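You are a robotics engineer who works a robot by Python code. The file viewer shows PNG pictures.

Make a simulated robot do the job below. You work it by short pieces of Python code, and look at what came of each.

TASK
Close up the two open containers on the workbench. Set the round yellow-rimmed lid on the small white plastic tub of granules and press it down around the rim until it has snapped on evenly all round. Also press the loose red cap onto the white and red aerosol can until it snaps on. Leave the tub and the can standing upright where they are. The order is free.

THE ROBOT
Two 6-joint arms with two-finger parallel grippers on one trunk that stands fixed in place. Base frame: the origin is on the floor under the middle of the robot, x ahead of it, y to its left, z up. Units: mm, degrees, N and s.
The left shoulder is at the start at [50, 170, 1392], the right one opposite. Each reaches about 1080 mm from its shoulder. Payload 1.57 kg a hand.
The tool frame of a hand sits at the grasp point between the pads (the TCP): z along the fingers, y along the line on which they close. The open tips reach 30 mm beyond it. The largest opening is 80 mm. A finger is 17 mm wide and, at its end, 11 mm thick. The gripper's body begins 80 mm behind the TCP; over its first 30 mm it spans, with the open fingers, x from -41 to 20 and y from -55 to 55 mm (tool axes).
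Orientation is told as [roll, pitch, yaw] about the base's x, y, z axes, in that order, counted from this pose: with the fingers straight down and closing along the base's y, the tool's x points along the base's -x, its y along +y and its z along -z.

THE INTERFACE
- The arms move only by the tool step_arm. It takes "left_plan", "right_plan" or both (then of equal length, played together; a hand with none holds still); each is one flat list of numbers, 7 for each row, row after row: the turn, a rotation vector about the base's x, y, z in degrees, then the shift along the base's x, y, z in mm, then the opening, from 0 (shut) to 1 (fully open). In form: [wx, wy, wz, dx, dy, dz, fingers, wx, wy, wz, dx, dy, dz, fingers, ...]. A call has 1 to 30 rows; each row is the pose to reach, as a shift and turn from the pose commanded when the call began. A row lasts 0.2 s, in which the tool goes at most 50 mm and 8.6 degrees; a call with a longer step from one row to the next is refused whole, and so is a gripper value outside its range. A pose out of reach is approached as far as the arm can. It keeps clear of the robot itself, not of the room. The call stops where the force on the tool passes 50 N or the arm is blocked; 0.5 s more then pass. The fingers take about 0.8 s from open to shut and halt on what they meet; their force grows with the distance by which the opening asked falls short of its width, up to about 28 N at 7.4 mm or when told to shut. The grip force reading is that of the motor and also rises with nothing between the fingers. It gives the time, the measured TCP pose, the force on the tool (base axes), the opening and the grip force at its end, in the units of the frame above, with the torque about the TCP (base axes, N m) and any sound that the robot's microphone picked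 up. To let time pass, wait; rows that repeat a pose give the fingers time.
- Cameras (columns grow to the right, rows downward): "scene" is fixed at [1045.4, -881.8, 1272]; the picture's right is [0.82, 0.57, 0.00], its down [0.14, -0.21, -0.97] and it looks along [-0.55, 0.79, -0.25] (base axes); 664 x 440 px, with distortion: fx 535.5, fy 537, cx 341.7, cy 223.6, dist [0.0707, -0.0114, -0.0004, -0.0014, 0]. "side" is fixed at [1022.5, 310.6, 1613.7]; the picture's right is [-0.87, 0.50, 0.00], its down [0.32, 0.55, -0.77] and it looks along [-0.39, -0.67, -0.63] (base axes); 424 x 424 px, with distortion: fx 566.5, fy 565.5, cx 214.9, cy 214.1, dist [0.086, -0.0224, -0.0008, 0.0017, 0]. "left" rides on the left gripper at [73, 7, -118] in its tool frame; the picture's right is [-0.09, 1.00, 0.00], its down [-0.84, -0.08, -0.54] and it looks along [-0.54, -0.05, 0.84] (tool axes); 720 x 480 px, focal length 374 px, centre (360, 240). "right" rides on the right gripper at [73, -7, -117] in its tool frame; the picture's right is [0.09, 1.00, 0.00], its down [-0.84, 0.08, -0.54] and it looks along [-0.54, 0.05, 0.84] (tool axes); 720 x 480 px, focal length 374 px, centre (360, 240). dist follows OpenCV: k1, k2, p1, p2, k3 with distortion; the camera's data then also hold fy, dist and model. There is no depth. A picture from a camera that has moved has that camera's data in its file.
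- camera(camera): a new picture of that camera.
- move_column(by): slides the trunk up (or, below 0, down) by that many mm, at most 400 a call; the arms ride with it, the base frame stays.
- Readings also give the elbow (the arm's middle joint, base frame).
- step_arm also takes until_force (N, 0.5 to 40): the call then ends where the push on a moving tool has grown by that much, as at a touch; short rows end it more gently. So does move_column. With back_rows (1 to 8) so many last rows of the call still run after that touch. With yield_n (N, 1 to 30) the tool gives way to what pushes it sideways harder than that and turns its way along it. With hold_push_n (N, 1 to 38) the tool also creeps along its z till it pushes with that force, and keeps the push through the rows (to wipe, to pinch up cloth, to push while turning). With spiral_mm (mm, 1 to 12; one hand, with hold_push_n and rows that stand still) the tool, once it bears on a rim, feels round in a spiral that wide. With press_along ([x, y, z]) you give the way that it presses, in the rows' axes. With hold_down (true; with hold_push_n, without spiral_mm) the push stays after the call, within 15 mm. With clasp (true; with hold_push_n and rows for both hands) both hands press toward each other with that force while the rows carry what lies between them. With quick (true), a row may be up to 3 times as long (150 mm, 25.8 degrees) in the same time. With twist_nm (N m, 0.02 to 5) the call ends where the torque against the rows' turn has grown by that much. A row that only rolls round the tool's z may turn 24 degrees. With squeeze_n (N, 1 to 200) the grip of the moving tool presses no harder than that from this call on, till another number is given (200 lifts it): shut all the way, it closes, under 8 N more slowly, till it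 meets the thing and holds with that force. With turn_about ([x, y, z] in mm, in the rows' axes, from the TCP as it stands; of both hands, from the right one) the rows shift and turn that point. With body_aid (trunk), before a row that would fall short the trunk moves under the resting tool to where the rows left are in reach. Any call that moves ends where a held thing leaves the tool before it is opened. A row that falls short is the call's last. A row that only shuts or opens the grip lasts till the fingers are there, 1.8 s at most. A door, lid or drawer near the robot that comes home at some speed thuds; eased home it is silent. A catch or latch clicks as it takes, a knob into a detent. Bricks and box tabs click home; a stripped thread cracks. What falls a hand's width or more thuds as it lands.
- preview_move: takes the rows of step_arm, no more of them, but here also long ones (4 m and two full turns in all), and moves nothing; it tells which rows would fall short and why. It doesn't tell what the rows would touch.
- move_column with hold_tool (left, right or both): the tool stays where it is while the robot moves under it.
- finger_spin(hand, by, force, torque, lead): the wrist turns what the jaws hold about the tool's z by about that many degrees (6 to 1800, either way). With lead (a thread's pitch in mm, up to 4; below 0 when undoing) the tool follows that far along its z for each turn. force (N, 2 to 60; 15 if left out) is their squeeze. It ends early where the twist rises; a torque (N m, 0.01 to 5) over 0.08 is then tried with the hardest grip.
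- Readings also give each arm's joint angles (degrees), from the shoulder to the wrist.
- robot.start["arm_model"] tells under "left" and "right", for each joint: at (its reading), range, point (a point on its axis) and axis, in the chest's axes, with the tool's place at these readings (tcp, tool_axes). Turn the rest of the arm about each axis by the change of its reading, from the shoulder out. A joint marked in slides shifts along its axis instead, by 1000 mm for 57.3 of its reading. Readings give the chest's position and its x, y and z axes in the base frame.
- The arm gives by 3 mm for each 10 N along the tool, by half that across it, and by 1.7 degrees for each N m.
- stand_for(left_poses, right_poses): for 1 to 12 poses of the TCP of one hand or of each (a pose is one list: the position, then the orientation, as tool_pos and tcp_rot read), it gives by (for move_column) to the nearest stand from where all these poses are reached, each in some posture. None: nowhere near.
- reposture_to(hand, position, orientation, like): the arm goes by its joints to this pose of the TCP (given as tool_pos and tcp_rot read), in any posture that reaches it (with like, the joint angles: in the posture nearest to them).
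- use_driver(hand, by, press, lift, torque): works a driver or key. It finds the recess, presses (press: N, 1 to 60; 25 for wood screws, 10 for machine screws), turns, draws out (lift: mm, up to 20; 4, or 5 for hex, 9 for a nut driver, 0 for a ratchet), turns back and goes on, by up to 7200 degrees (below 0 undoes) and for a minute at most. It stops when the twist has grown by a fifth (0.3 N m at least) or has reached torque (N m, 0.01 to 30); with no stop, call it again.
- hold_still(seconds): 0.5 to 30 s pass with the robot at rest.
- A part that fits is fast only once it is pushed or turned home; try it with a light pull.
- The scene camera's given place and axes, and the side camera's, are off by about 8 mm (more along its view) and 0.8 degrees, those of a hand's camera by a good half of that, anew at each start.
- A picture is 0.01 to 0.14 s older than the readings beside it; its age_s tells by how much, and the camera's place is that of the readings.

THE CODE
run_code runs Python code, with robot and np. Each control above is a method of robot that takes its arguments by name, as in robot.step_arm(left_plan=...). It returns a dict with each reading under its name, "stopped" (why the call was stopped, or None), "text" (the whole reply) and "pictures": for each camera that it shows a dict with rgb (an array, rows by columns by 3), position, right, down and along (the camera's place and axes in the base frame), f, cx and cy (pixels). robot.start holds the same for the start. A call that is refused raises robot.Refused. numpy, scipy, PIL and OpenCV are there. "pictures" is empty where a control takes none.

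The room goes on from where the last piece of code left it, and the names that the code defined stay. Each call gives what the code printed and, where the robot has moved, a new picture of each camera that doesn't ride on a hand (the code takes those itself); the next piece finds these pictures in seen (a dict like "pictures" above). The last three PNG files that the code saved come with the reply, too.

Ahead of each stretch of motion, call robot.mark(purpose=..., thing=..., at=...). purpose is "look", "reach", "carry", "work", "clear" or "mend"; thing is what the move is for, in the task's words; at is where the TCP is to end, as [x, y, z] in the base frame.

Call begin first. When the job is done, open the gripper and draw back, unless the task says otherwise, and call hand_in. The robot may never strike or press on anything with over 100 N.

Request:
begin()

```text
The code runs in /workdir/runs/start0.
t: 0.0
left_tool_pos: [748.7, 88.4, 1171.6]
left_tcp_rot: [-0.1, 0.0, 0.0]
left_contact_force: [0.6, 0.5, -0.1]
left_ft_torque: [0.01, 0.0, 0.0]
left_grip_width: 79.9
left_grasp_force: 0.0
left_joint angles: [-6.6, 0.0, 6.6, 10.6, 0.0, -90.0, 6.5]
left_elbow: [649.2, 100.8, 1389.6]
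right_tool_pos: [527.6, -492.9, 1169.4]
right_tcp_rot: [-0.1, 0.0, 0.0]
right_contact_force: [-0.1, 0.5, -0.5]
right_ft_torque: [0.0, 0.02, 0.01]
right_grip_width: 79.7
right_grasp_force: 0.2
right_joint angles: [34.2, 0.0, 5.0, 5.0, 0.0, -90.0, -34.2]
right_elbow: [444.1, -433.5, 1395.4]
trunk travel left (down, up): [-897.0, 73.0]
chest position: [1.5, -0.9, 1391.4]
chest axes: [[1.0, 0.0, -0.0013], [0.0, 1.0, 0.0006], [0.0013, -0.0006, 1.0]]
at 0 s; pictures: scene, side
```

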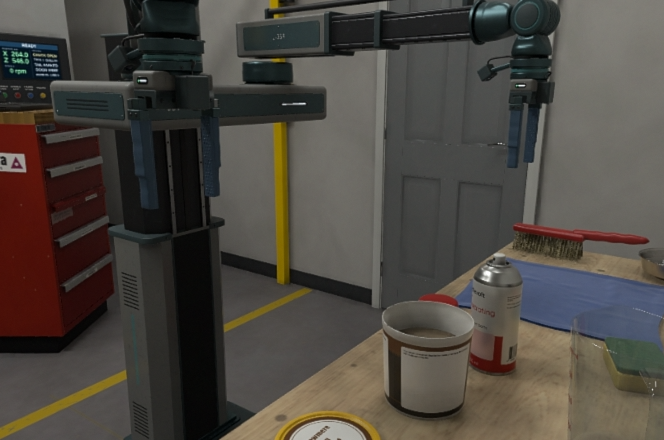

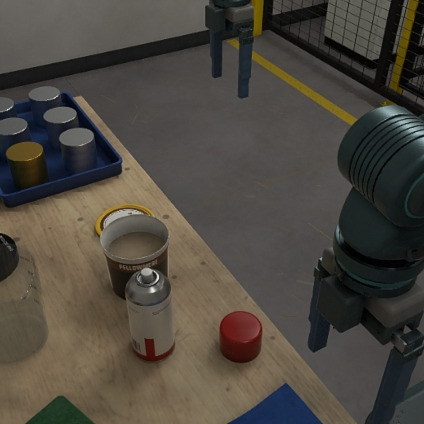

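```python
from PIL import Image
import cv2, json
print({k:v for k,v in robot.start.items() if k not in('pictures','text')})
P={}
for c in ['scene','side','left','right']:
    r=robot.camera(camera=c)
    p=r['pictures'][c]; P[c]=p
    print(c,{k:v for k,v in p.items() if k!='rgb'})
def save(p,name,s=2,box=None):
    im=Image.fromarray(np.asarray(p['rgb']).astype(np.uint8))
    if box: im=im.crop(box)
    im=im.resize((int(im.width*s),int(im.height*s)),Image.BICUBIC); im.save(name)
save(P['left'],'l.png',1.5);save(P['right'],'r.png',1.5);save(P['side'],'s.png',2.5)
```

```text
{'stopped': None, 't': 0.0, 'left_tool_pos': [748.7, 88.4, 1171.6], 'left_tcp_rot': [-0.1, 0.0, 0.0], 'left_contact_force': [0.6, 0.5, -0.1], 'left_ft_torque': [0.01, 0.0, 0.0], 'left_grip_width': 79.9, 'left_grasp_force': 0.0, 'left_joint angles': [-6.6, 0.0, 6.6, 10.6, 0.0, -90.0, 6.5], 'left_elbow': [649.2, 100.8, 1389.6], 'right_tool_pos': [527.6, -492.9, 1169.4], 'right_tcp_rot': [-0.1, 0.0, 0.0], 'right_contact_force': [-0.1, 0.5, -0.5], 'right_ft_torque': [0.0, 0.02, 0.01], 'right_grip_width': 79.7, 'right_grasp_force': 0.2, 'right_joint angles': [34.2, 0.0, 5.0, 5.0, 0.0, -90.0, -34.2], 'right_elbow': [444.1, -433.5, 1395.4], 'trunk travel left (down, up)': [-897.0, 73.0], 'chest position': [1.5, -0.9, 1391.4], 'chest axes': [[1.0, 0.0, -0.0013], [0.0, 1.0, 0.0006], [0.0013, -0.0006, 1.0]], 'arm_model': {'left': {'at': [-6.55, 0.0, 6.61, 10.64, 0.02, -89.96, 6.53], 'range': [[-107.0, 107.0], [0.0, 0.0], [0.0, 14.0], [0.0, 14.0], [-164.0, 164.0], [-115.0, 115.0], [-172.0, 172.0]], 'point': [[48.3, 170.8, -109.3], [48.2, 170.8, 0.7], [441.0, 125.7, 1.2], [645.4, 102.2, 1.5], [645.4, 102.2, 1.5], [744.8, 90.8, 1.7], [744.9, 90.7, -63.3]], 'axis': [[-0.0013, 0.0006, 1.0], [0.0, 0.0, 0.0], [0.9935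, -0.1141, 0.0014], [0.9935, -0.1141, 0.0014], [-0.9935, 0.1141, -0.0014], [-0.1141, -0.9935, 0.0008], [-0.002, 0.001, 1.0]], 'slides': [False, False, True, True, False, False, False], 'tcp': [745.2, 90.6, -218.3], 'tool_axes': [[-1.0, 0.0004, -0.002], [0.0004, 1.0, -0.001], [0.002, -0.001, -1.0]]}, 'right': {'at': [34.2, 0.01, 4.98, 4.98, 0.01, -89.99, -34.2], 'range': [[-107.0, 107.0], [0.0, 0.0], [0.0, 14.0], [0.0, 14.0], [-164.0, 164.0], [-115.0, 115.0], [-172.0, 172.0]], 'point': [[48.3, -169.2, -109.1], [48.2, -169.2, 0.9], [351.7, -375.4, 1.4], [440.1, -435.5, 1.6], [440.1, -435.5, 1.6], [522.8, -491.7, 1.7], [522.9, -491.8, -63.3]], 'axis': [[0.0013, -0.0006, -1.0], [0.0, 0.0, 0.0], [0.8271, -0.5621, 0.0014], [0.8271, -0.5621, 0.0014], [0.8271, -0.5621, 0.0014], [-0.5621, -0.8271, -0.0004], [0.0016, -0.0006, -1.0]], 'slides': [False, False, True, True, False, False, False], 'tcp': [523.1, -491.9, -218.3], 'tool_axes': [[-1.0, 0.0001, -0.0016], [0.0001, 1.0, -0.0006], [0.0016, -0.0006, -1.0]]}}}
scene {'position': array([1045.4, -881.8, 1272. ]), 'right': array([0.8206, 0.5715, 0.    ]), 'down': array([ 0.1428, -0.2051, -0.9683]), 'along': array([-0.5533,  0.7946, -0.2499]), 'f': 535.5, 'cx': 341.7, 'cy': 223.6, 'fy': 537.0, 'dist': array([ 0.0707, -0.0114, -0.0004, -0.0014,  0.    ]), 'model': 'radial', 'age_s': 0.125}
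side {'position': array([1022.5,  310.6, 1613.7]), 'right': array([-0.8667,  0.4988,  0.    ]), 'down': array([ 0.3153,  0.5479, -0.7748]), 'along': array([-0.3865, -0.6716, -0.6321]), 'f': 566.5, 'cx': 214.9, 'cy': 214.1, 'fy': 565.5, 'dist': array([ 0.086 , -0.0224, -0.0008,  0.0017,  0.    ]), 'model': 'radial', 'age_s': 0.129}
left {'position': array([ 674.9,   95.7, 1287.4]), 'right': array([ 9.240e-02,  9.957e-01, -9.000e-04]), 'down': array([ 0.8367, -0.0772,  0.5421]), 'along': array([ 0.5398, -0.0508, -0.8402]), 'f': 374.5, 'cx': 360.0, 'cy': 240.0, 'age_s': 0.12}
right {'position': array([ 452.2, -501.7, 1289.1]), 'right': array([-9.180e-02,  9.958e-01, -2.000e-04]), 'down': array([0.8366, 0.0773, 0.5423]), 'along': array([ 0.5401,  0.0496, -0.8401]), 'f': 374.5, 'cx': 360.0, 'cy': 240.0, 'age_s': 0.116}
at 0 s; pictures: l.png, r.png, s.png
```

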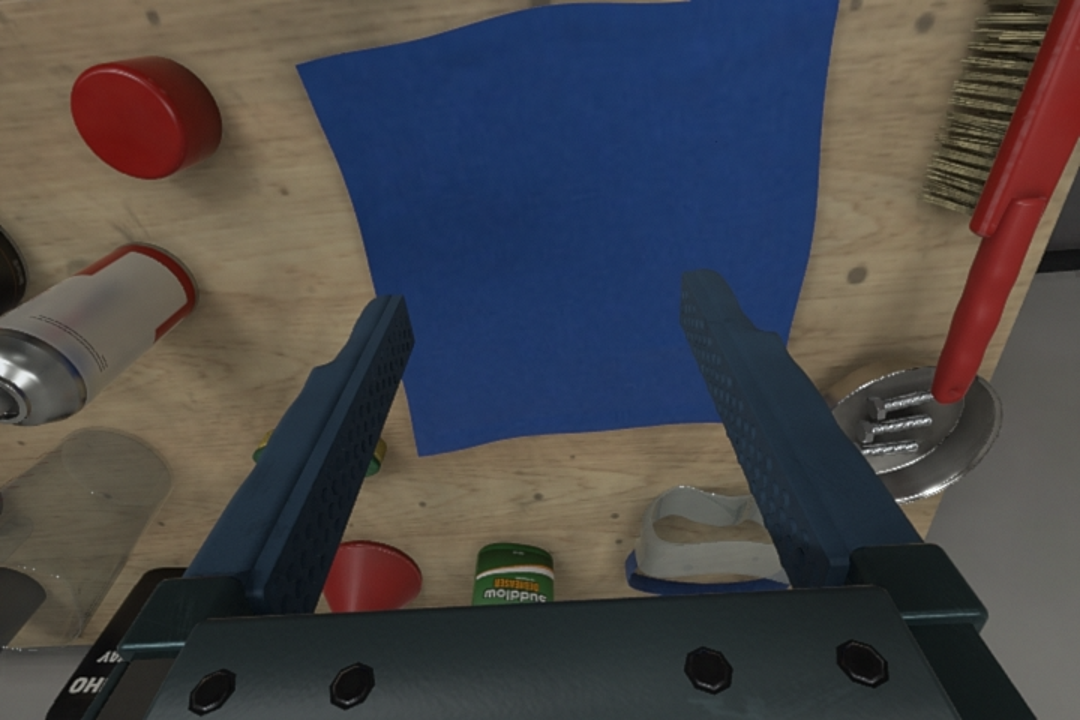

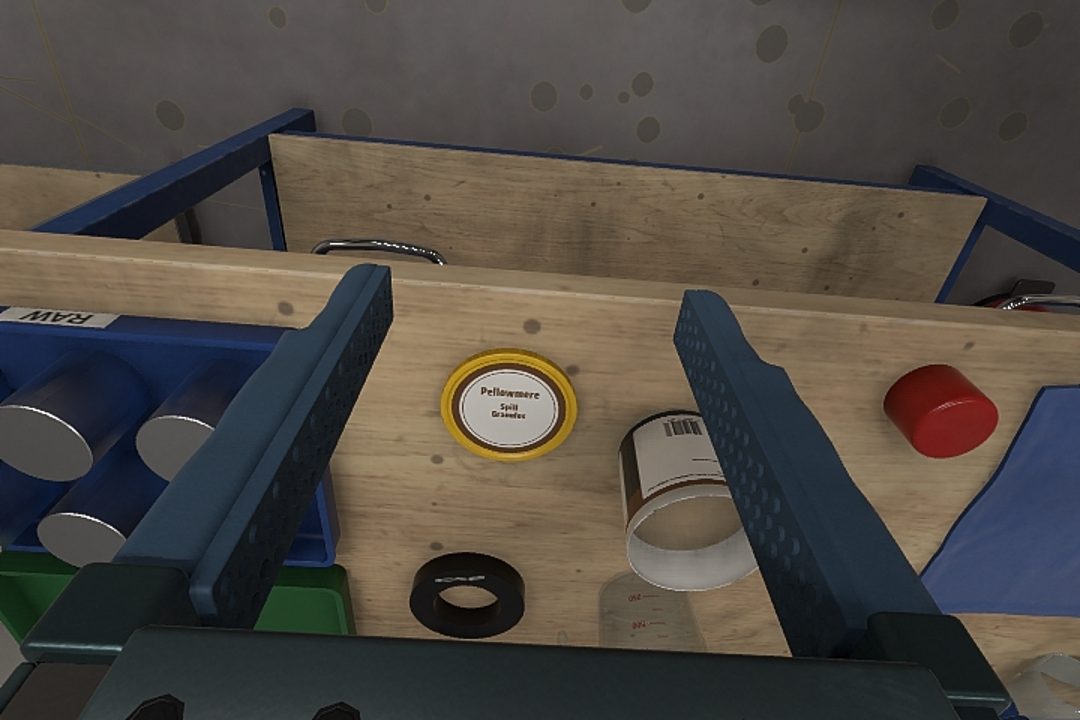

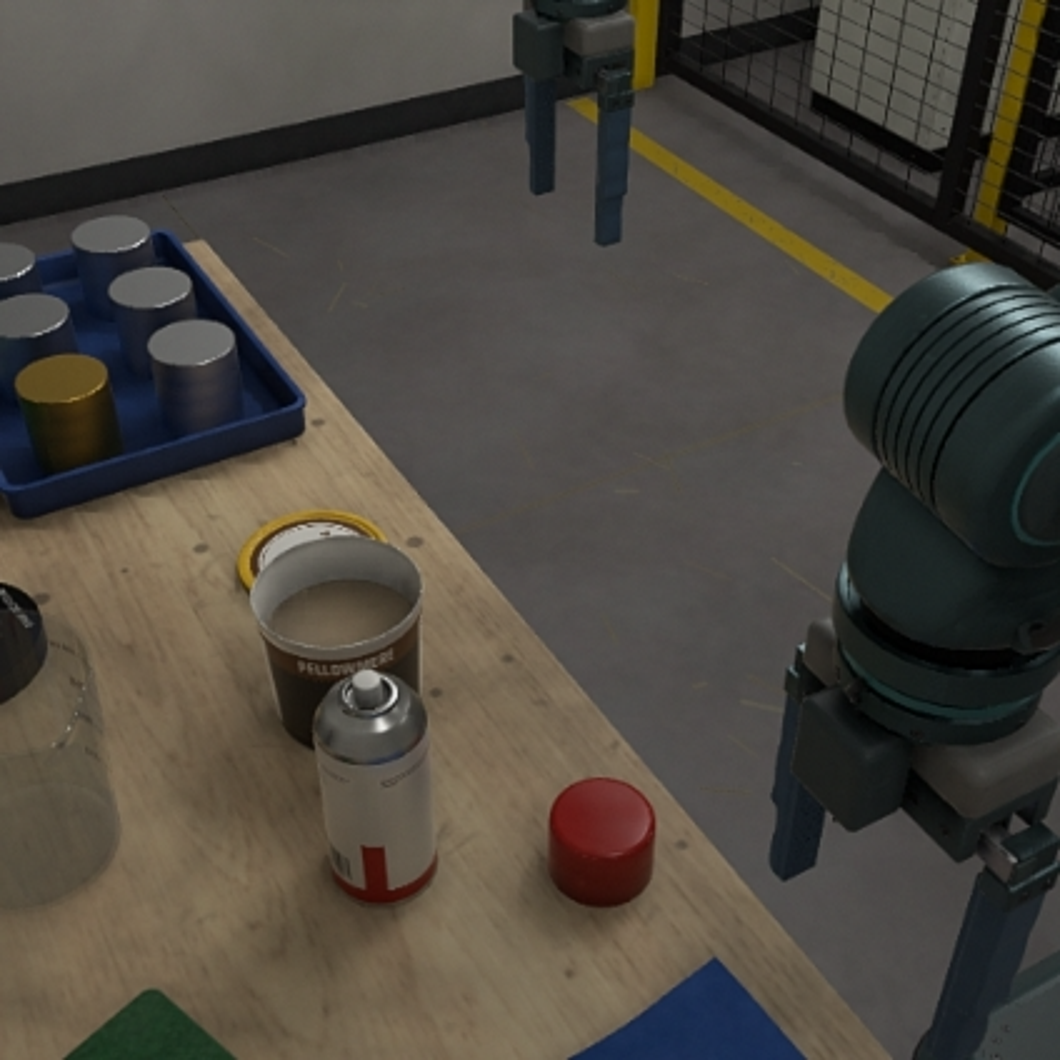

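```python
def Kd(p):
    K=np.array([[p['f'],0,p['cx']],[0,p.get('fy',p['f']),p['cy']],[0,0,1.]])
    return K,np.array(p.get('dist',np.zeros(5)),float)
def Rm(p): return np.array([p['right'],p['down'],p['along']],float)
def ray(p,u,v):
    K,d=Kd(p); x=cv2.undistortPoints(np.array([[[u,v]]],float),K,d)[0,0]
    r=Rm(p).T@np.array([x[0],x[1],1.]); return r/np.linalg.norm(r)
def proj(p,X):
    X=np.atleast_2d(X).astype(float); K,d=Kd(p)
    Xc=(X-np.array(p['position']))@Rm(p).T
    return cv2.projectPoints(Xc,np.zeros(3),np.zeros(3),K,d)[0][:,0]
def onz(p,u,v,z):
    r=ray(p,u,v); o=np.array(p['position']); return o+r*(z-o[2])/r[2]
def tri(obs):
    A=np.zeros((3,3));b=np.zeros(3)
    for p,u,v in obs:
        r=ray(p,u,v);M=np.eye(3)-np.outer(r,r);A+=M;b+=M@np.array(p['position'])
    X=np.linalg.solve(A,b)
    return X,[np.round(proj(p,X)[0]-[u,v],1) for p,u,v in obs]
def crop(p,box,s,name,grid=10,over=None):
    im=Image.fromarray(np.asarray(p['rgb']).astype(np.uint8)).crop(box)
    im=im.resize((int(im.width*s),int(im.height*s)),Image.BICUBIC)
    a=np.array(im).copy()
    # pixel centre u -> (u-box0+0.5)*s
    if grid:
        for u in range((box[0]//grid+1)*grid,box[2],grid):
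            x=int((u-box[0]+.5)*s); cv2.line(a,(x,0),(x,8),(0,255,0),1)
            if u%(2*grid)==0: cv2.putText(a,str(u),(x-12,20),0,.38,(0,255,0),1)
        for v in range((box[1]//grid+1)*grid,box[3],grid):
            y=int((v-box[1]+.5)*s); cv2.line(a,(0,y),(8,y),(0,255,0),1)
            if v%(2*grid)==0: cv2.putText(a,str(v),(10,y+4),0,.38,(0,255,0),1)
    if over is not None:
        for pts,col in over:
            for u,v in pts:
                cv2.circle(a,(int(round((u-box[0]+.5)*s-.5)),int(round((v-box[1]+.5)*s-.5))),1,col,-1)
    Image.fromarray(a).save(name)
crop(P['scene'],(260,240,560,440),4,'a.png')
crop(P['side'],(80,190,280,380),5,'b.png')
crop(P['right'],(280,210,690,410),3,'c.png')
```

```text
at 0 s; pictures: a.png, b.png, c.png
```

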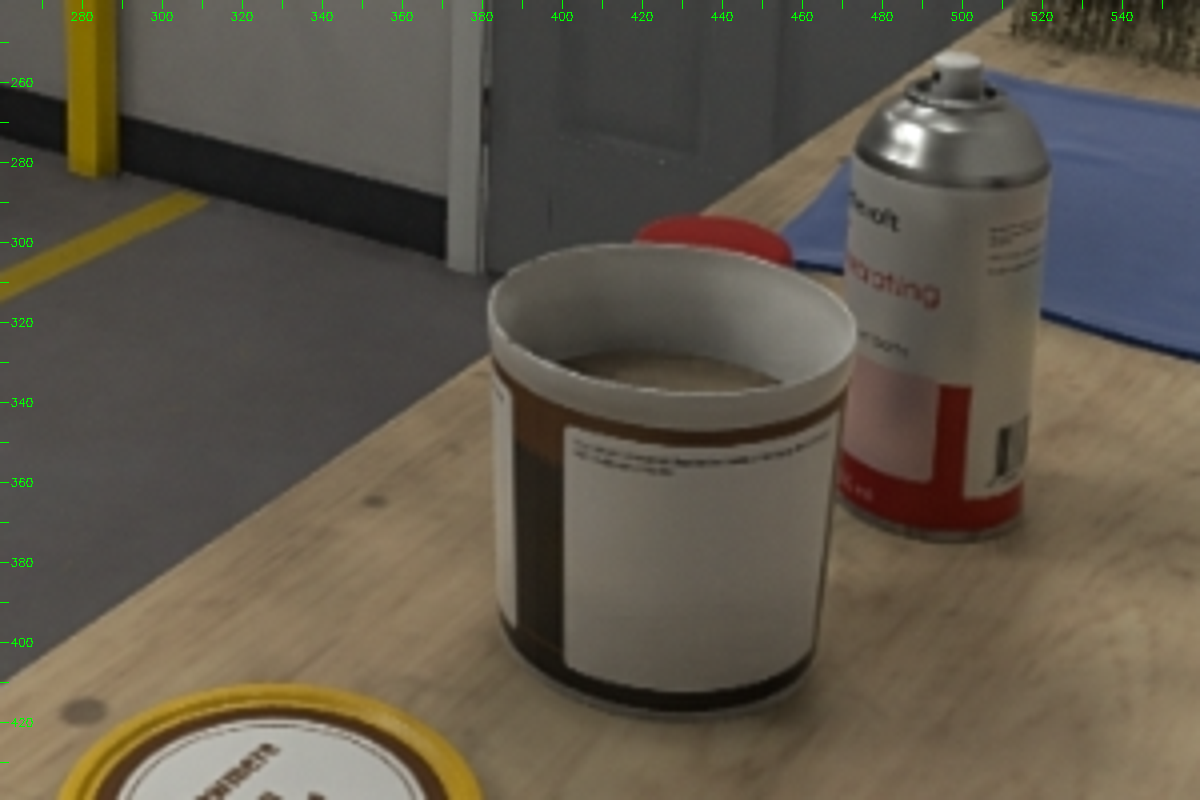

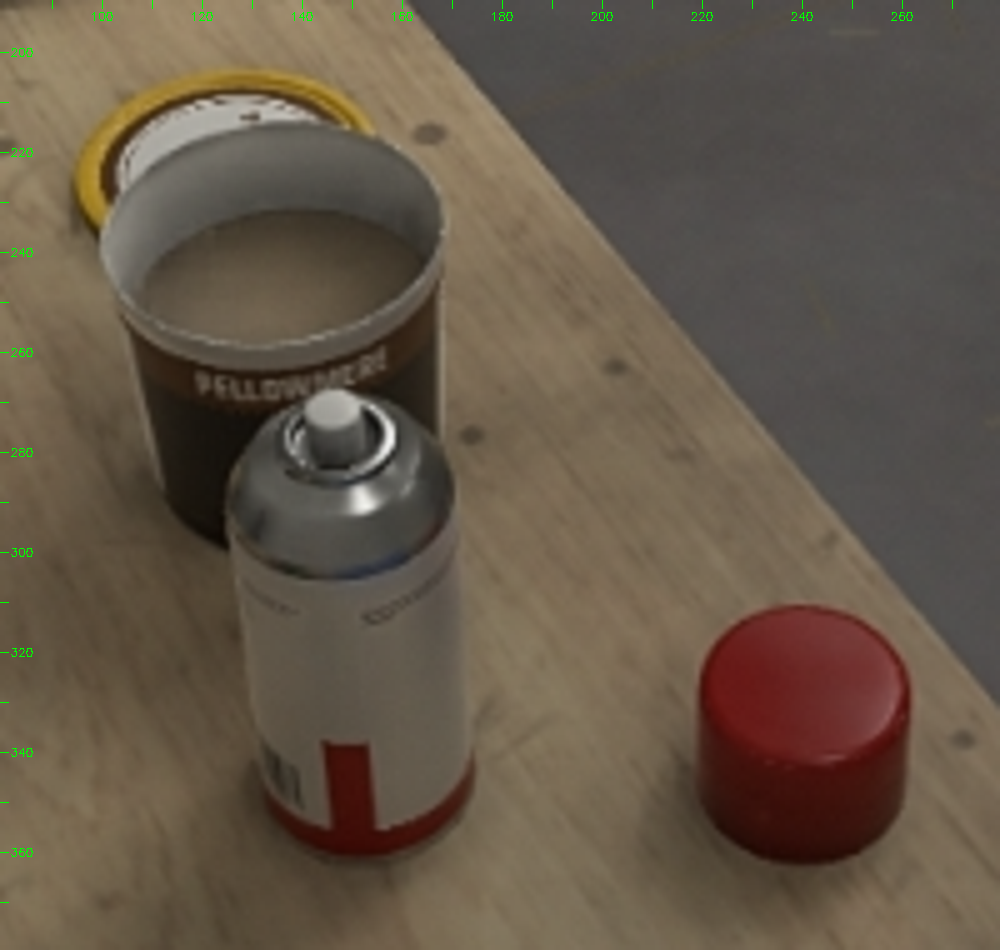

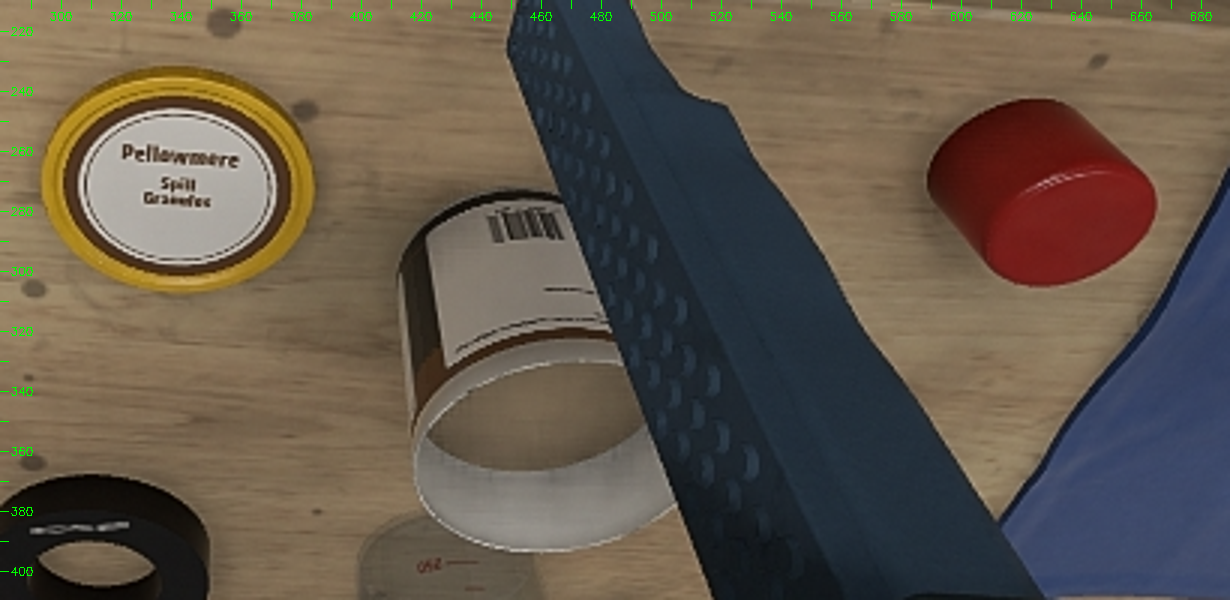

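```python
sc,sd,L,R=P['scene'],P['side'],P['left'],P['right']
print(tri([(sc,280.5,417),(sd,165.3,216.2),(R,354.5,217.5)]))
print(tri([(sd,272,337.5),(R,645.3,230),(L,102,12)]))
print(tri([(sd,80,219),(R,290.5,305.5)]))
print('nozzle',tri([(sc,499,255),(sd,146,271.3)]))
print('cap top',tri([(sd,240.5,325.5),(R,636,286),(L,84,80)]))
from scipy.optimize import least_squares
def circ(c,r,n=180):
    t=np.linspace(0,2*np.pi,n,endpoint=False); return np.c_[c[0]+r*np.cos(t),c[1]+r*np.sin(t),np.full(n,c[2])]
def fitc(p,pts,z):
    X=np.array([onz(p,u,v,z) for u,v in pts])
    s=least_squares(lambda q:np.hypot(X[:,0]-q[0],X[:,1]-q[1])-q[2],[X[:,0].mean(),X[:,1].mean(),40])
    return np.round(s.x,1),round(float(np.std(s.fun)),2)
def un(pts,box,s): return [((x+.5)/s-.5+box[0],(y+.5)/s-.5+box[1]) for x,y in pts]
tub_sc=un([(489,310),(520,268),(600,248),(680,244),(780,262),(840,297),(856,328),(830,369),(760,390),(680,394),(600,382),(520,350)],(260,240),4)
tub_sd=un([(101,250),(130,188),(200,140),(290,124),(380,140),(430,185),(444,230),(415,285),(340,332),(250,347),(170,332),(120,295)],(80,190),5)
tub_R=un([(415,465),(440,412),(500,375),(580,360),(620,364),(430,508),(480,541),(550,551),(620,539),(670,513)],(280,210),3)
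lid_R=un([(41,185),(62,125),(110,85),(175,74),(250,90),(297,130),(314,185),(295,243),(245,281),(180,293),(110,279),(62,242)],(280,210),3)
for z in [1000,1020,1030,1040,1050,1060]:
    print(z,fitc(sc,tub_sc,z),fitc(sd,tub_sd,z),fitc(R,tub_R,z))
for z in [930,940,950,960]: print(z,fitc(R,lid_R,z))
```

```text
(array([ 675.88981154, -483.96893722,  904.15350984]), [array([-5.9,  3. ]), array([0.9, 0.5]), array([3.1, 5.5])])
(array([ 660.77041863, -134.81911525,  898.96390036]), [array([1.3, 1.4]), array([-2.5,  2.9]), array([-3.2, -3.9])])
(array([ 822.55383373, -566.52532422,  898.47731118]), [array([0.6, 0.4]), array([-0.7,  0.8])])
nozzle (array([ 829.86078908, -217.15334481, 1058.53489811]), [array([-1.4, -0.9]), array([-1.1,  1.1])])
cap top (array([ 711.17057183, -148.31660908,  943.45987881]), [array([1.7, 1.6]), array([-1.5,  1.3]), array([-3.2, -0.2])])
1000 (array([ 787.8, -330. ,   54.1]), 0.91) (array([ 789.3, -358.7,   55.1]), 0.41) (array([ 797.9, -344.4,   56.6]), 0.76)
1020 (array([ 806.7, -370.6,   50.2]), 0.84) (array([ 796.9, -336.9,   53.3]), 0.4) (array([ 774. , -355.3,   52.7]), 0.7)
1030 (array([ 816.2, -390.9,   48.2]), 0.81) (array([ 800.7, -326. ,   52.4]), 0.39) (array([ 762.1, -360.7,   50.7]), 0.68)
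1040 (array([ 825.6, -411.2,   46.2]), 0.78) (array([ 804.5, -315.1,   51.5]), 0.38) (array([ 750.1, -366.2,   48.8]), 0.65)
1050 (array([ 835.1, -431.5,   44.2]), 0.74) (array([ 808.3, -304.2,   50.6]), 0.38) (array([ 738.1, -371.6,   46.8]), 0.63)
1060 (array([ 844.6, -451.8,   42.2]), 0.71) (array([ 812.1, -293.3,   49.7]), 0.37) (array([ 726.2, -377.1,   44.9]), 0.6)
930 (array([ 733.2, -501.4,   55.6]), 0.56)
940 (array([ 725.4, -501.4,   54.1]), 0.55)
950 (array([ 717.5, -501.4,   52.5]), 0.53)
960 (array([ 709.7, -501.5,   51. ]), 0.52)
at 0 s; pictures: none, as the robot has not moved
```

```python
def avg(c,n=8):
    ps=[robot.camera(camera=c)['pictures'][c] for i in range(n)]
    p=dict(ps[-1]); p['rgb']=np.mean([np.asarray(q['rgb'],float) for q in ps],0); return p
for c in P: P[c]=avg(c,6)
sc,sd,L,R=P['scene'],P['side'],P['left'],P['right']
P0=dict(P)
crop(sc,(268,400,388,440),10,'a.png')
crop(sd,(88,196,168,246),12,'b.png')
crop(R,(285,222,395,315),9,'c.png')
for pl in [[0,0,0,0,0,-30,1],[0,0,0,0,0,-100,1],[0,0,0,200,0,-240,1]]:
    r=robot.preview_move(right_plan=pl); print(r['text'])
r=robot.preview_move(right_plan=[0,0,0,0,0,-100,1],left_plan=[0,0,0,0,0,-100,1]); print(r)
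```

```text
right hand would fall short: row 1 (row 1: the arm can't take that pose from this posture; short by 30.0 mm and 0.0 degrees; no clear posture reaches the last pose from here; with body_aid the robot looks for a place from which the rows are in reach)
right hand would fall short: row 1 (row 1: the arm can't take that pose from this posture; short by 99.0 mm and 0.0 degrees; the last pose is in reach with the trunk moved by -100.0 mm; with body_aid the robot looks for a place from which the rows are in reach)
right hand would fall short: row 1 (row 1: the arm can't take that pose from this posture; short by 311.0 mm and 0.0 degrees; no clear posture reaches the last pose from here; with body_aid the robot looks for a place from which the rows are in reach)
{'stopped': None, 'text': "left hand would fall short: row 1 (row 1: the arm can't take that pose from this posture; short by 99.0 mm and 0.0 degrees; the last pose is in reach with the trunk moved by -100.0 mm; with body_aid the robot looks for a place from which the rows are in reach)\nright hand would fall short: row 1 (row 1: the arm can't take that pose from this posture; short by 99.0 mm and 0.0 degrees; the last pose is in reach with the trunk moved by -100.0 mm; with body_aid the robot looks for a place from which the rows are in reach)", 'left hand would fall short': "row 1 (row 1: the arm can't take that pose from this posture; short by 99.0 mm and 0.0 degrees; the last pose is in reach with the trunk moved by -100.0 mm; with body_aid the robot looks for a place from which the rows are in reach)", 'right hand would fall short': "row 1 (row 1: the arm can't take that pose from this posture; short by 99.0 mm and 0.0 degrees; the last pose is in reach with the trunk moved by -100.0 mm; with body_aid the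 robot looks for a place from which the rows are in reach)", 'pictures': {}}
at 0 s; pictures: scene, side, a.png, b.png, c.png
```

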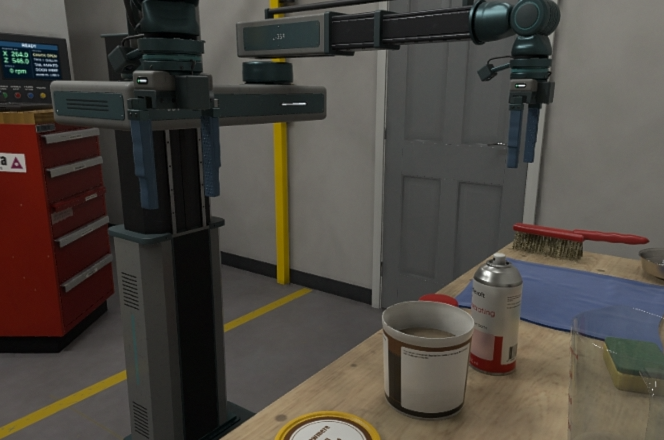

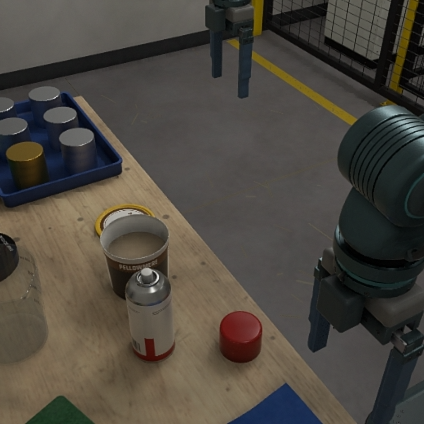

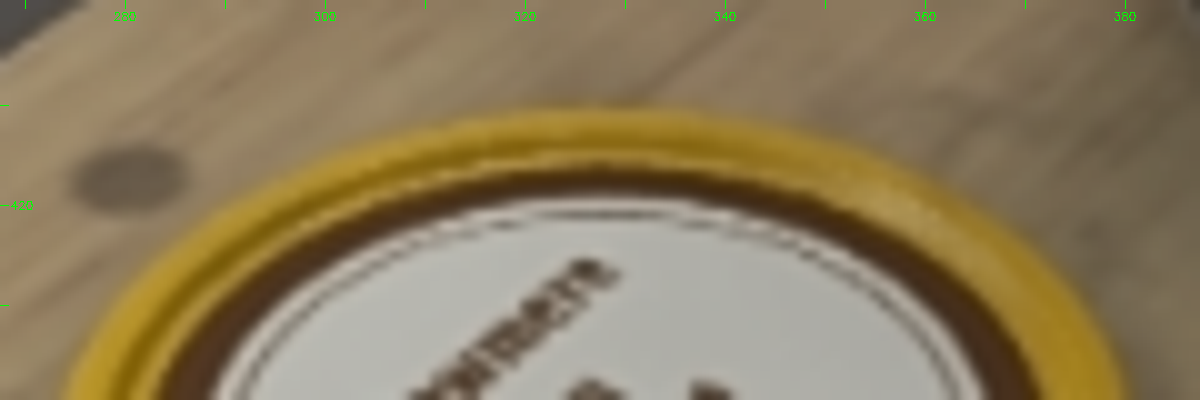

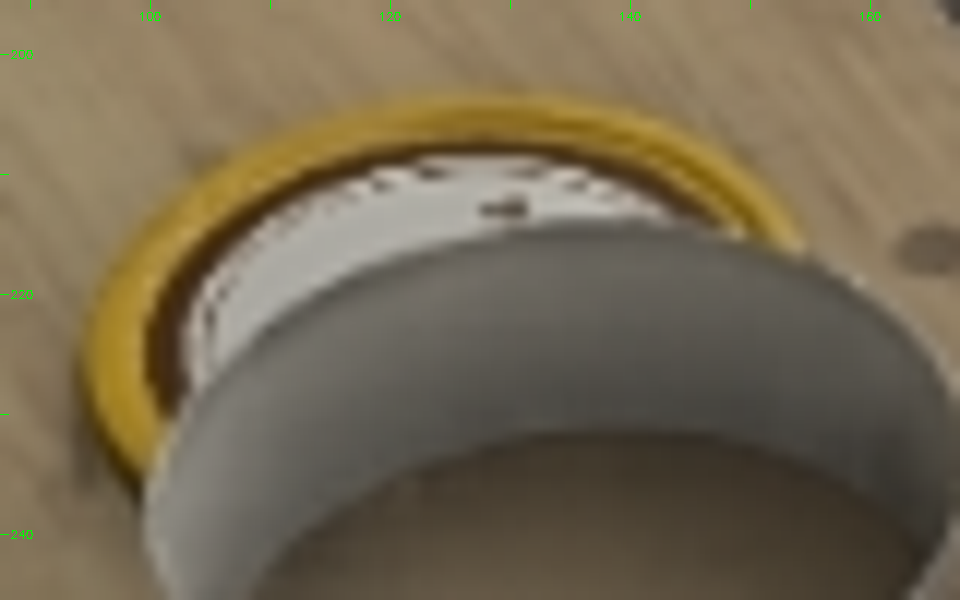

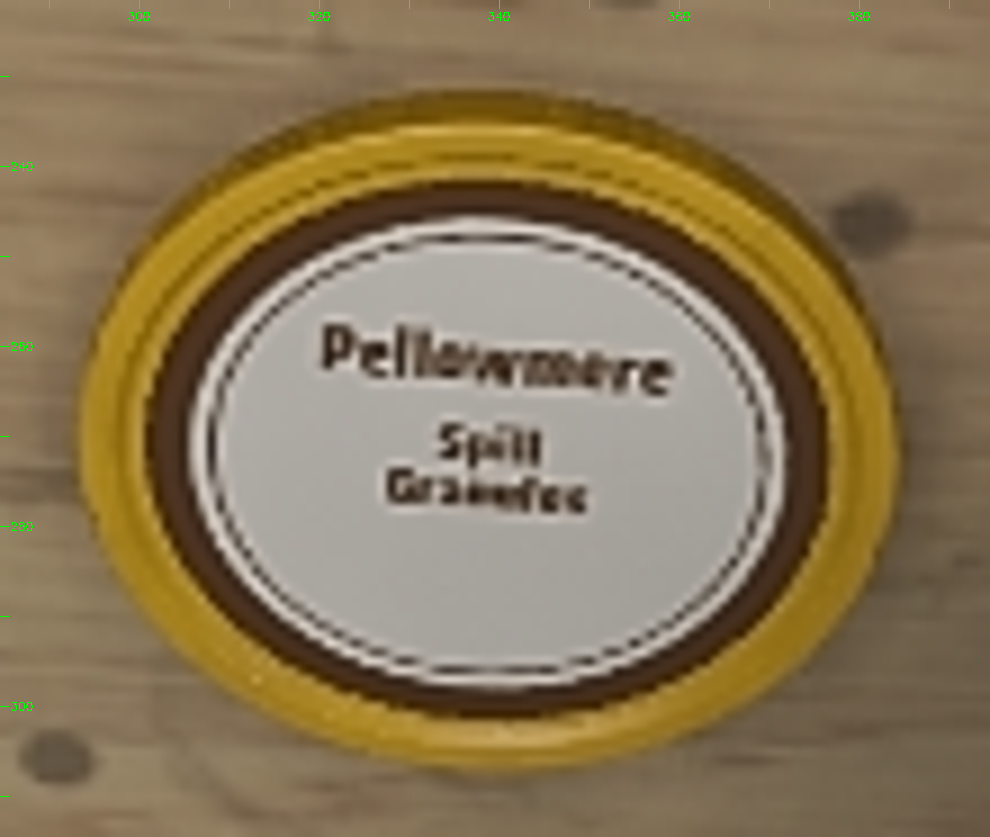

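```python
from scipy.spatial.transform import Rotation as Ro
for n,p,u,v,z in [('jug base r',sd,47,335,900),('jug base front',sd,15,362,900),('jug L',L,75,290,900),('jug R',R,430,381,900),('tape',R,312,368,900),('tray corner',sd,121,172,900),('tray c R',R,226,372,900),('edge',sd,360,424,900),('edge',sd,82,97,900),('edge',R,360,194,900),('can base',sd,153,345,900),('can base L',L,100,192,900),('lid',R,339,271.5,907)]:
    print(n,np.round(onz(p,u,v,z)))
L0=np.array(robot.start['left_tool_pos']);R0=np.array(robot.start['right_tool_pos'])
def clasp_pose(c,phi,tilt,d=60):
    a=np.array([np.cos(np.radians(phi)),np.sin(np.radians(phi)),0])
    out=[]
    for s,yaw,T0 in((1,phi-180,L0),(-1,phi,R0)):
        Rr=Ro.from_euler('xyz',[0,-tilt,yaw],degrees=True)
        z=Rr.apply([0,0,-1])
        tip=np.r_[c,0]+s*d*a
        tcp=tip-30*z; tcp[2]=T0[2]+220*(1-np.cos(np.radians(tilt)))
        out.append(list(Rr.as_rotvec(degrees=True))+list(tcp-T0)+[.5])
    return out
for c in [(750,-501),(730,-470),(710,-455),(690,-440),(790,-350)]:
  for phi in (60,75,90,105):
    for tilt in (0,6,12):
        l,r=clasp_pose(c,phi,tilt)
        t=robot.preview_move(left_plan=l,right_plan=r)['text']
        print(c,phi,tilt,' | '.join(x[:150].replace('would fall short: row 1 (row 1:','') for x in t.split('\n')))
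```

```text
jug base r [ 964. -319.  900.]
jug base front [1020. -293.  900.]
jug L [ 968. -318.  900.]
jug R [ 965. -340.  900.]
tape [ 950. -532.  900.]
tray corner [ 691. -677.  900.]
tray c R [ 973. -669.  900.]
edge [641.  41. 900.]
edge [  646. -1048.   900.]
edge [ 640. -484.  900.]
can base [ 829. -217.  900.]
can base L [ 832. -216.  900.]
lid [ 748. -502.  907.]
(750, -501) 60 0 left hand  joint 2, 3 at its end (1 is at the shoulder); short by 126.0 mm and 28.0 degrees; no clear posture reaches t
(750, -501) 60 6 left hand  joint 2, 3 at its end (1 is at the shoulder); short by 115.0 mm and 26.0 degrees; no clear posture reaches t
(750, -501) 60 12 left hand  joint 2, 3 at its end (1 is at the shoulder); short by 105.0 mm and 23.0 degrees; no clear posture reaches t
(750, -501) 75 0 left hand  joint 2, 3 at its end (1 is at the shoulder); short by 104.0 mm and 20.0 degrees; no clear posture reaches t
(750, -501) 75 6 left hand  joint 2, 3 at its end (1 is at the shoulder); short by 87.0 mm and 17.0 degrees; no clear posture reaches th
(750, -501) 75 12 left hand  joint 2, 3 at its end (1 is at the shoulder); short by 70.0 mm and 14.0 degrees; no clear posture reaches th
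(750, -501) 90 0 left hand  joint 2, 3 at its end (1 is at the shoulder); short by 86.0 mm and 14.0 degrees; no clear posture reaches th
(750, -501) 90 6 left hand  joint 2, 3 at its end (1 is at the shoulder); short by 59.0 mm and 10.0 degrees; no clear posture reaches th
(750, -501) 90 12 left hand  joint 2, 3 at its end (1 is at the shoulder); short by 34.0 mm and 6.0 degrees; no clear posture reaches the
(750, -501) 105 0 left hand  joint 2, 3 at its end (1 is at the shoulder); short by 70.0 mm and 10.0 degrees; no clear posture reaches th
(750, -501) 105 6 left hand  joint 2, 3 at its end (1 is at the shoulder); short by 37.0 mm and 5.0 degrees; no clear posture reaches the
(750, -501) 105 12 every row is in reach
(730, -470) 60 0 left hand  joint 2, 3 at its end (1 is at the shoulder); short by 74.0 mm and 18.0 degrees; no clear posture reaches th
(730, -470) 60 6 left hand  joint 2, 3 at its end (1 is at the shoulder); short by 66.0 mm and 16.0 degrees; no clear posture reaches th
(730, -470) 60 12 left hand  joint 2, 3 at its end (1 is at the shoulder); short by 59.0 mm and 14.0 degrees; no clear posture reaches th
(730, -470) 75 0 left hand  joint 2, 3 at its end (1 is at the shoulder); short by 49.0 mm and 10.0 degrees; no clear posture reaches th
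(730, -470) 75 6 left hand  joint 2, 3 at its end (1 is at the shoulder); short by 33.0 mm and 7.0 degrees; no clear posture reaches the
(730, -470) 75 12 left hand  joint 2, 3 at its end (1 is at the shoulder); short by 18.0 mm and 4.0 degrees; no clear posture reaches the
(730, -470) 90 0 left hand  joint 2, 3 at its end (1 is at the shoulder); short by 31.0 mm and 5.0 degrees; no clear posture reaches the
(730, -470) 90 6 left hand  joint 2, 3 at its end (1 is at the shoulder); short by 5.0 mm and 1.0 degrees; no clear posture reaches the 
(730, -470) 90 12 every row is in reach
(730, -470) 105 0 left hand  joint 2, 3 at its end (1 is at the shoulder); short by 14.0 mm and 2.0 degrees; no clear posture reaches the
(730, -470) 105 6 every row is in reach
(730, -470) 105 12 every row is in reach
(710, -455) 60 0 left hand  joint 2, 3 at its end (1 is at the shoulder); short by 35.0 mm and 9.0 degrees; no clear posture reaches the
(710, -455) 60 6 left hand  joint 2, 3 at its end (1 is at the shoulder); short by 27.0 mm and 7.0 degrees; no clear posture reaches the
(710, -455) 60 12 left hand  joint 2, 3 at its end (1 is at the shoulder); short by 22.0 mm and 5.0 degrees; no clear posture reaches the
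(710, -455) 75 0 left hand  joint 2, 3 at its end (1 is at the shoulder); short by 12.0 mm and 2.0 degrees; no clear posture reaches the
(710, -455) 75 6 every row is in reach
(710, -455) 75 12 every row is in reach
(710, -455) 90 0 every row is in reach
(710, -455) 90 6 every row is in reach
(710, -455) 90 12 every row is in reach
(710, -455) 105 0 every row is in reach
(710, -455) 105 6 every row is in reach
(710, -455) 105 12 every row is in reach
(690, -440) 60 0 every row is in reach
(690, -440) 60 6 every row is in reach
(690, -440) 60 12 every row is in reach
(690, -440) 75 0 every row is in reach
(690, -440) 75 6 every row is in reach
(690, -440) 75 12 every row is in reach
(690, -440) 90 0 every row is in reach
(690, -440) 90 6 every row is in reach
(690, -440) 90 12 every row is in reach
(690, -440) 105 0 every row is in reach
(690, -440) 105 6 every row is in reach
(690, -440) 105 12 every row is in reach
(790, -350) 60 0 left hand  joint 2, 3 at its end (1 is at the shoulder); short by 39.0 mm and 12.0 degrees; no clear posture reaches th
(790, -350) 60 6 left hand  joint 2, 3 at its end (1 is at the shoulder); short by 37.0 mm and 12.0 degrees; no clear posture reaches th
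(790, -350) 60 12 left hand  joint 2, 3 at its end (1 is at the shoulder); short by 36.0 mm and 11.0 degrees; no clear posture reaches th
(790, -350) 75 0 left hand  joint 2, 3 at its end (1 is at the shoulder); short by 17.0 mm and 4.0 degrees; no clear posture reaches the
(790, -350) 75 6 left hand  joint 2, 3 at its end (1 is at the shoulder); short by 6.0 mm and 1.0 degrees; no clear posture reaches the 
(790, -350) 75 12 every row is in reach
(790, -350) 90 0 every row is in reach
(790, -350) 90 6 every row is in reach
(790, -350) 90 12 every row is in reach
(790, -350) 105 0 every row is in reach
(790, -350) 105 6 every row is in reach
(790, -350) 105 12 every row is in reach
at 0 s; pictures: scene, side
```

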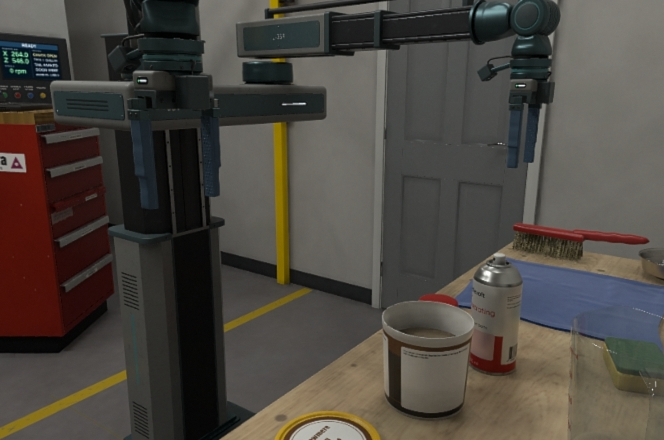

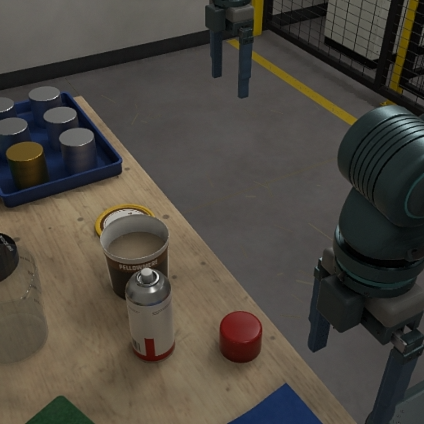

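```python
for c,phi,tilt,d in [((710,-455),90,0,50),((710,-455),90,0,40),((710,-455),90,0,30),((710,-455),90,0,10),((710,-455),120,0,60),((710,-455),135,0,60),((710,-455),150,0,60),((710,-480),105,0,60),((700,-490),105,0,60),((700,-490),115,0,60),((748,-502),120,6,60)]:
    l,r=clasp_pose(c,phi,tilt,d)
    t=robot.preview_move(left_plan=l,right_plan=r)['text']
    print(c,phi,tilt,d,t[:400])
crop(sc,(430,0,600,180),6,'a.png')
crop(sc,(80,0,260,220),5,'b.png')
crop(sd,(290,90,424,424),3,'c.png')
```

```text
(710, -455) 90 0 50 every row is in reach
(710, -455) 90 0 40 left hand would fall short: row 1 (row 1: joint 2, 3 at its end (1 is at the shoulder); short by 12.0 mm and 2.0 degrees; no clear posture reaches the last pose from here; with body_aid the robot looks for a place from which the rows are in reach)
(710, -455) 90 0 30 left hand would fall short: row 1 (row 1: joint 2, 3 at its end (1 is at the shoulder); short by 23.0 mm and 4.0 degrees; no clear posture reaches the last pose from here; with body_aid the robot looks for a place from which the rows are in reach)
(710, -455) 90 0 10 left hand would fall short: row 1 (row 1: joint 2, 3 at its end (1 is at the shoulder); short by 49.0 mm and 8.0 degrees; no clear posture reaches the last pose from here; with body_aid the robot looks for a place from which the rows are in reach)
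right hand would fall short: row 1 (row 1: the arm would meet the other arm; short by 8.0 mm and 4.0 degrees; another posture of the arm reaches the las
(710, -455) 120 0 60 left hand would fall short: row 1 (row 1: the arm would meet the other arm; short by 3.0 mm and 0.0 degrees; another posture of the arm reaches the last pose; with body_aid the robot looks for a place from which the rows are in reach)
(710, -455) 135 0 60 left hand would fall short: row 1 (row 1: the arm would meet the other arm; short by 26.0 mm and 2.0 degrees; another posture of the arm reaches the last pose; with body_aid the robot looks for a place from which the rows are in reach)
(710, -455) 150 0 60 left hand would fall short: row 1 (row 1: the arm would meet the other arm; short by 48.0 mm and 3.0 degrees; another posture of the arm reaches the last pose; with body_aid the robot looks for a place from which the rows are in reach)
right hand would fall short: row 1 (row 1: the arm would meet the other arm; short by 19.0 mm and 12.0 degrees; no clear posture reaches the last pose from here; wi
(710, -480) 105 0 60 every row is in reach
(700, -490) 105 0 60 every row is in reach
(700, -490) 115 0 60 every row is in reach
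(748, -502) 120 6 60 left hand would fall short: row 1 (row 1: joint 2, 3 at its end (1 is at the shoulder); short by 19.0 mm and 2.0 degrees; no clear posture reaches the last pose from here; with body_aid the robot looks for a place from which the rows are in reach)
at 0 s; pictures: scene, side, a.png, b.png, c.png
```

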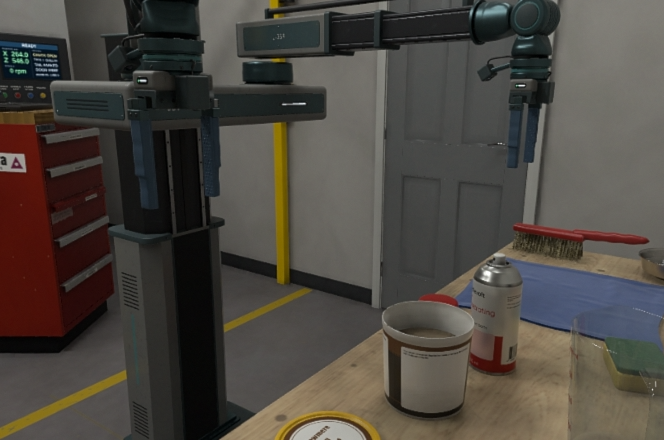

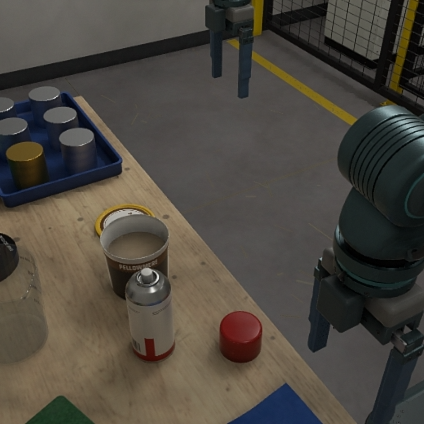

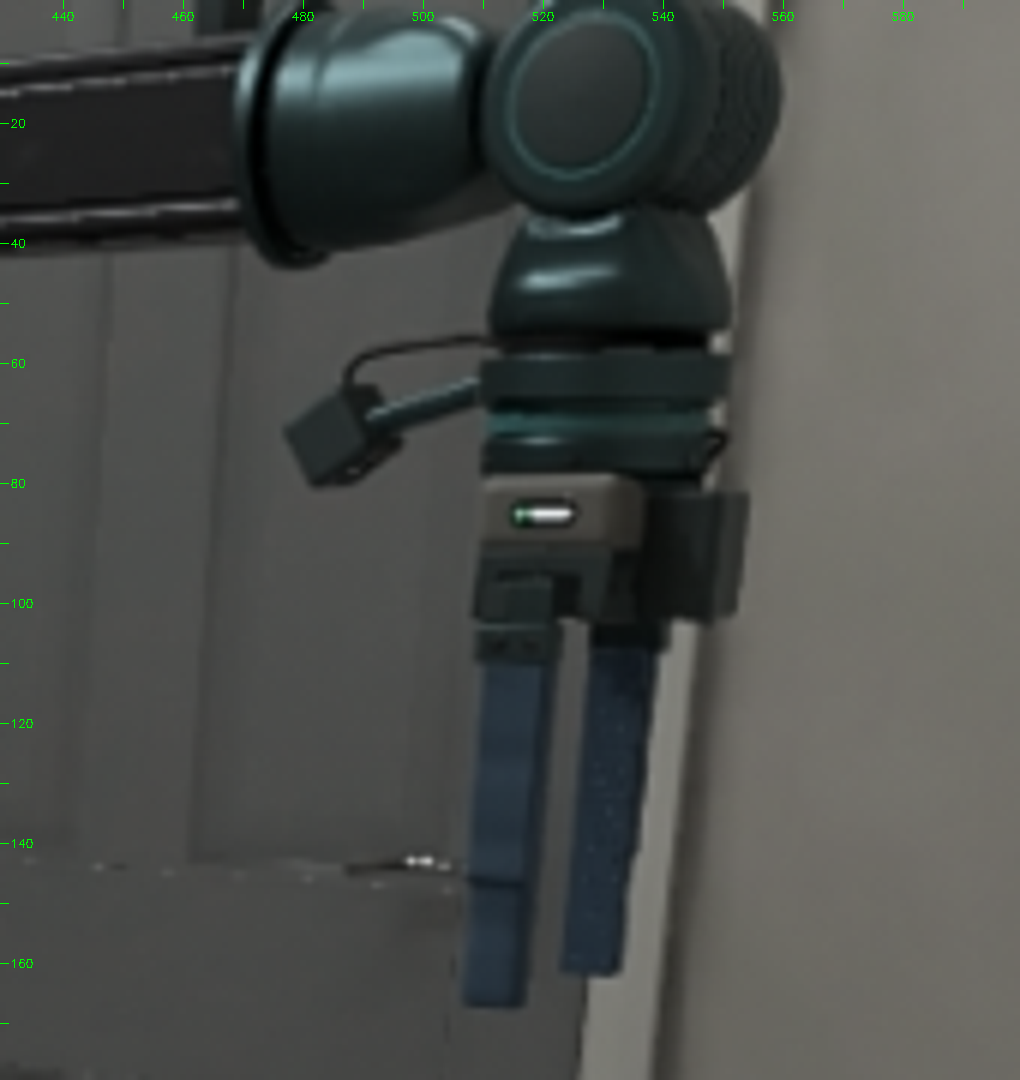

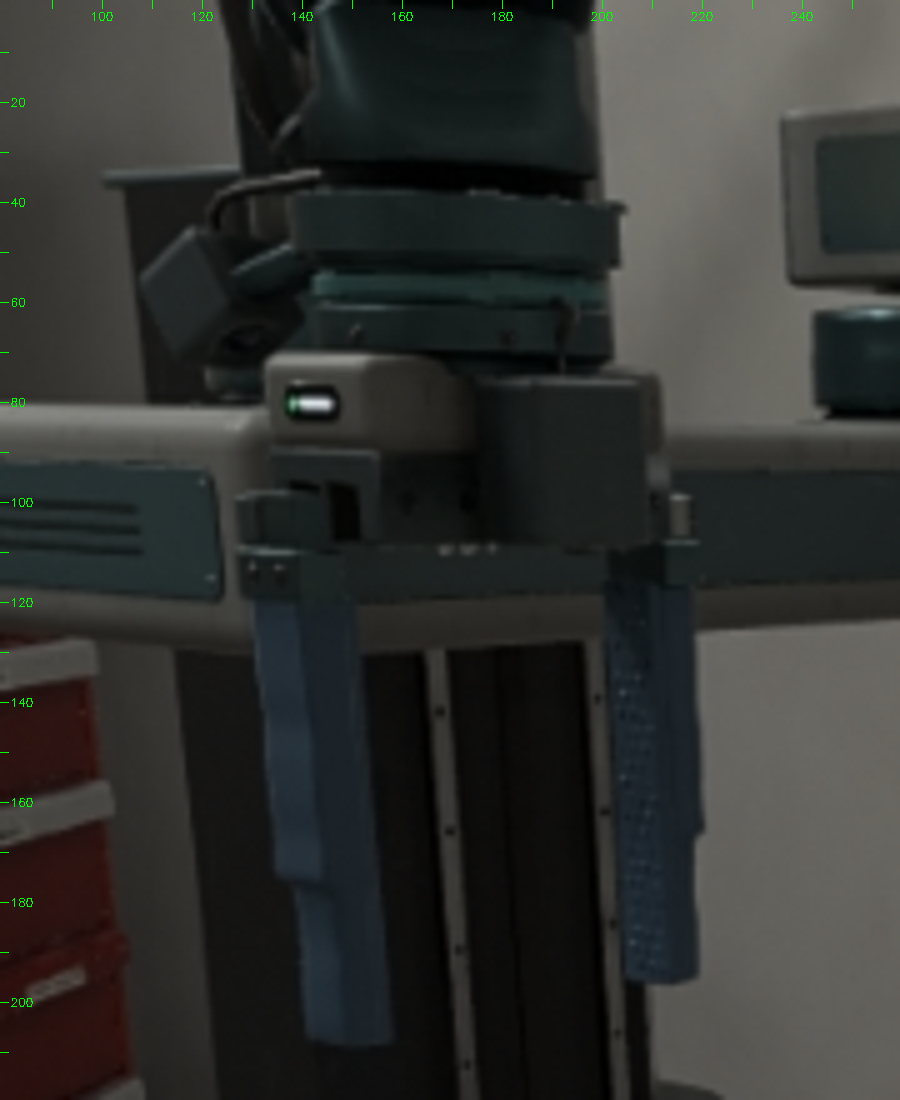

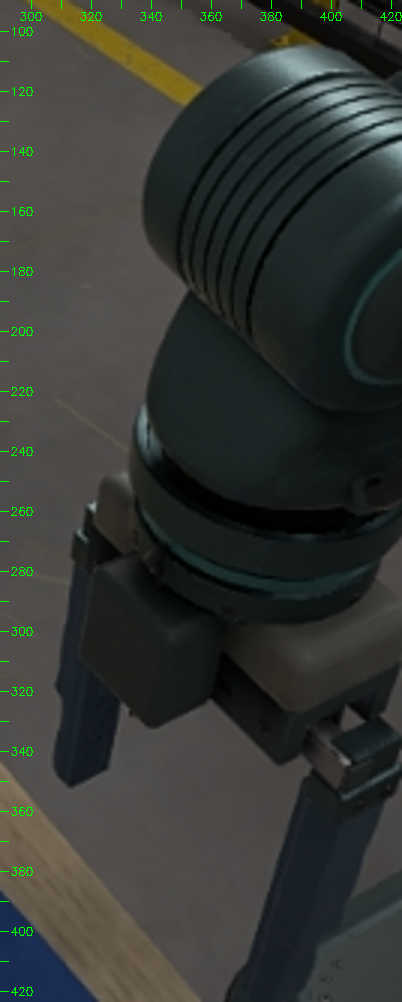

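```python
for dx in (0,4,6,8,10):
    print(dx,robot.preview_move(left_plan=[0,0,0,830+dx*.9-L0[0],-217-dx*.45-L0[1],0,1])['text'][:150])
def fingers(T,Rr,w):
    pts=[]
    for s in(1,-1):
        cs=[(-8.5,s*w/2),(8.5,s*w/2),(8.5,s*(w/2+11)),(-8.5,s*(w/2+11))]
        for i in range(4):
            a=np.array(cs[i]);b=np.array(cs[(i+1)%4])
            for t in np.linspace(0,1,6): pts.append([*(a+(b-a)*t),-30])
            for z in np.linspace(-30,0,8): pts.append([*a,z])
    return Rr.apply(pts)+T
I=Ro.identity()
F=np.r_[fingers(L0,I,80),fingers(R0,I,80)]
def multi(items,name):
    ims=[]
    for it in items:
        crop(*it[:3],'/tmp/_t.png',over=it[3] if len(it)>3 else None); ims.append(Image.open('/tmp/_t.png').copy())
    W=sum(i.width for i in ims);H=max(i.height for i in ims);o=Image.new('RGB',(W,H));x=0
    for i in ims:o.paste(i,(x,0));x+=i.width
    o.save(name)
multi([(sc,(130,160,230,225),7,[(proj(sc,F),(255,255,0))]),(sc,(495,125,555,190),7,[(proj(sc,F),(255,255,0))])],'a.png')
multi([(sd,(200,50,265,110),8,[(proj(sd,F),(255,255,0))]),(sd,(290,305,345,365),8,[(proj(sd,F),(255,255,0))])],'b.png')
multi([(L,(220,160,540,280),2,[(proj(L,F[:len(F)//2]),(255,255,0))]),(R,(200,160,520,280),2,[(proj(R,F[len(F)//2:]),(255,255,0))])],'c.png')
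```

```text
0 every row is in reach
4 every row is in reach
6 every row is in reach
8 left hand would fall short: row 1 (row 1: joint 2, 3 at its end (1 is at the shoulder); short by 6.0 mm and 0.0 degrees; no clear posture reaches the 
10 left hand would fall short: row 1 (row 1: joint 2, 3 at its end (1 is at the shoulder); short by 9.0 mm and 0.0 degrees; no clear posture reaches the
at 0 s; pictures: scene, side, b.png, _t.png, c.png
```

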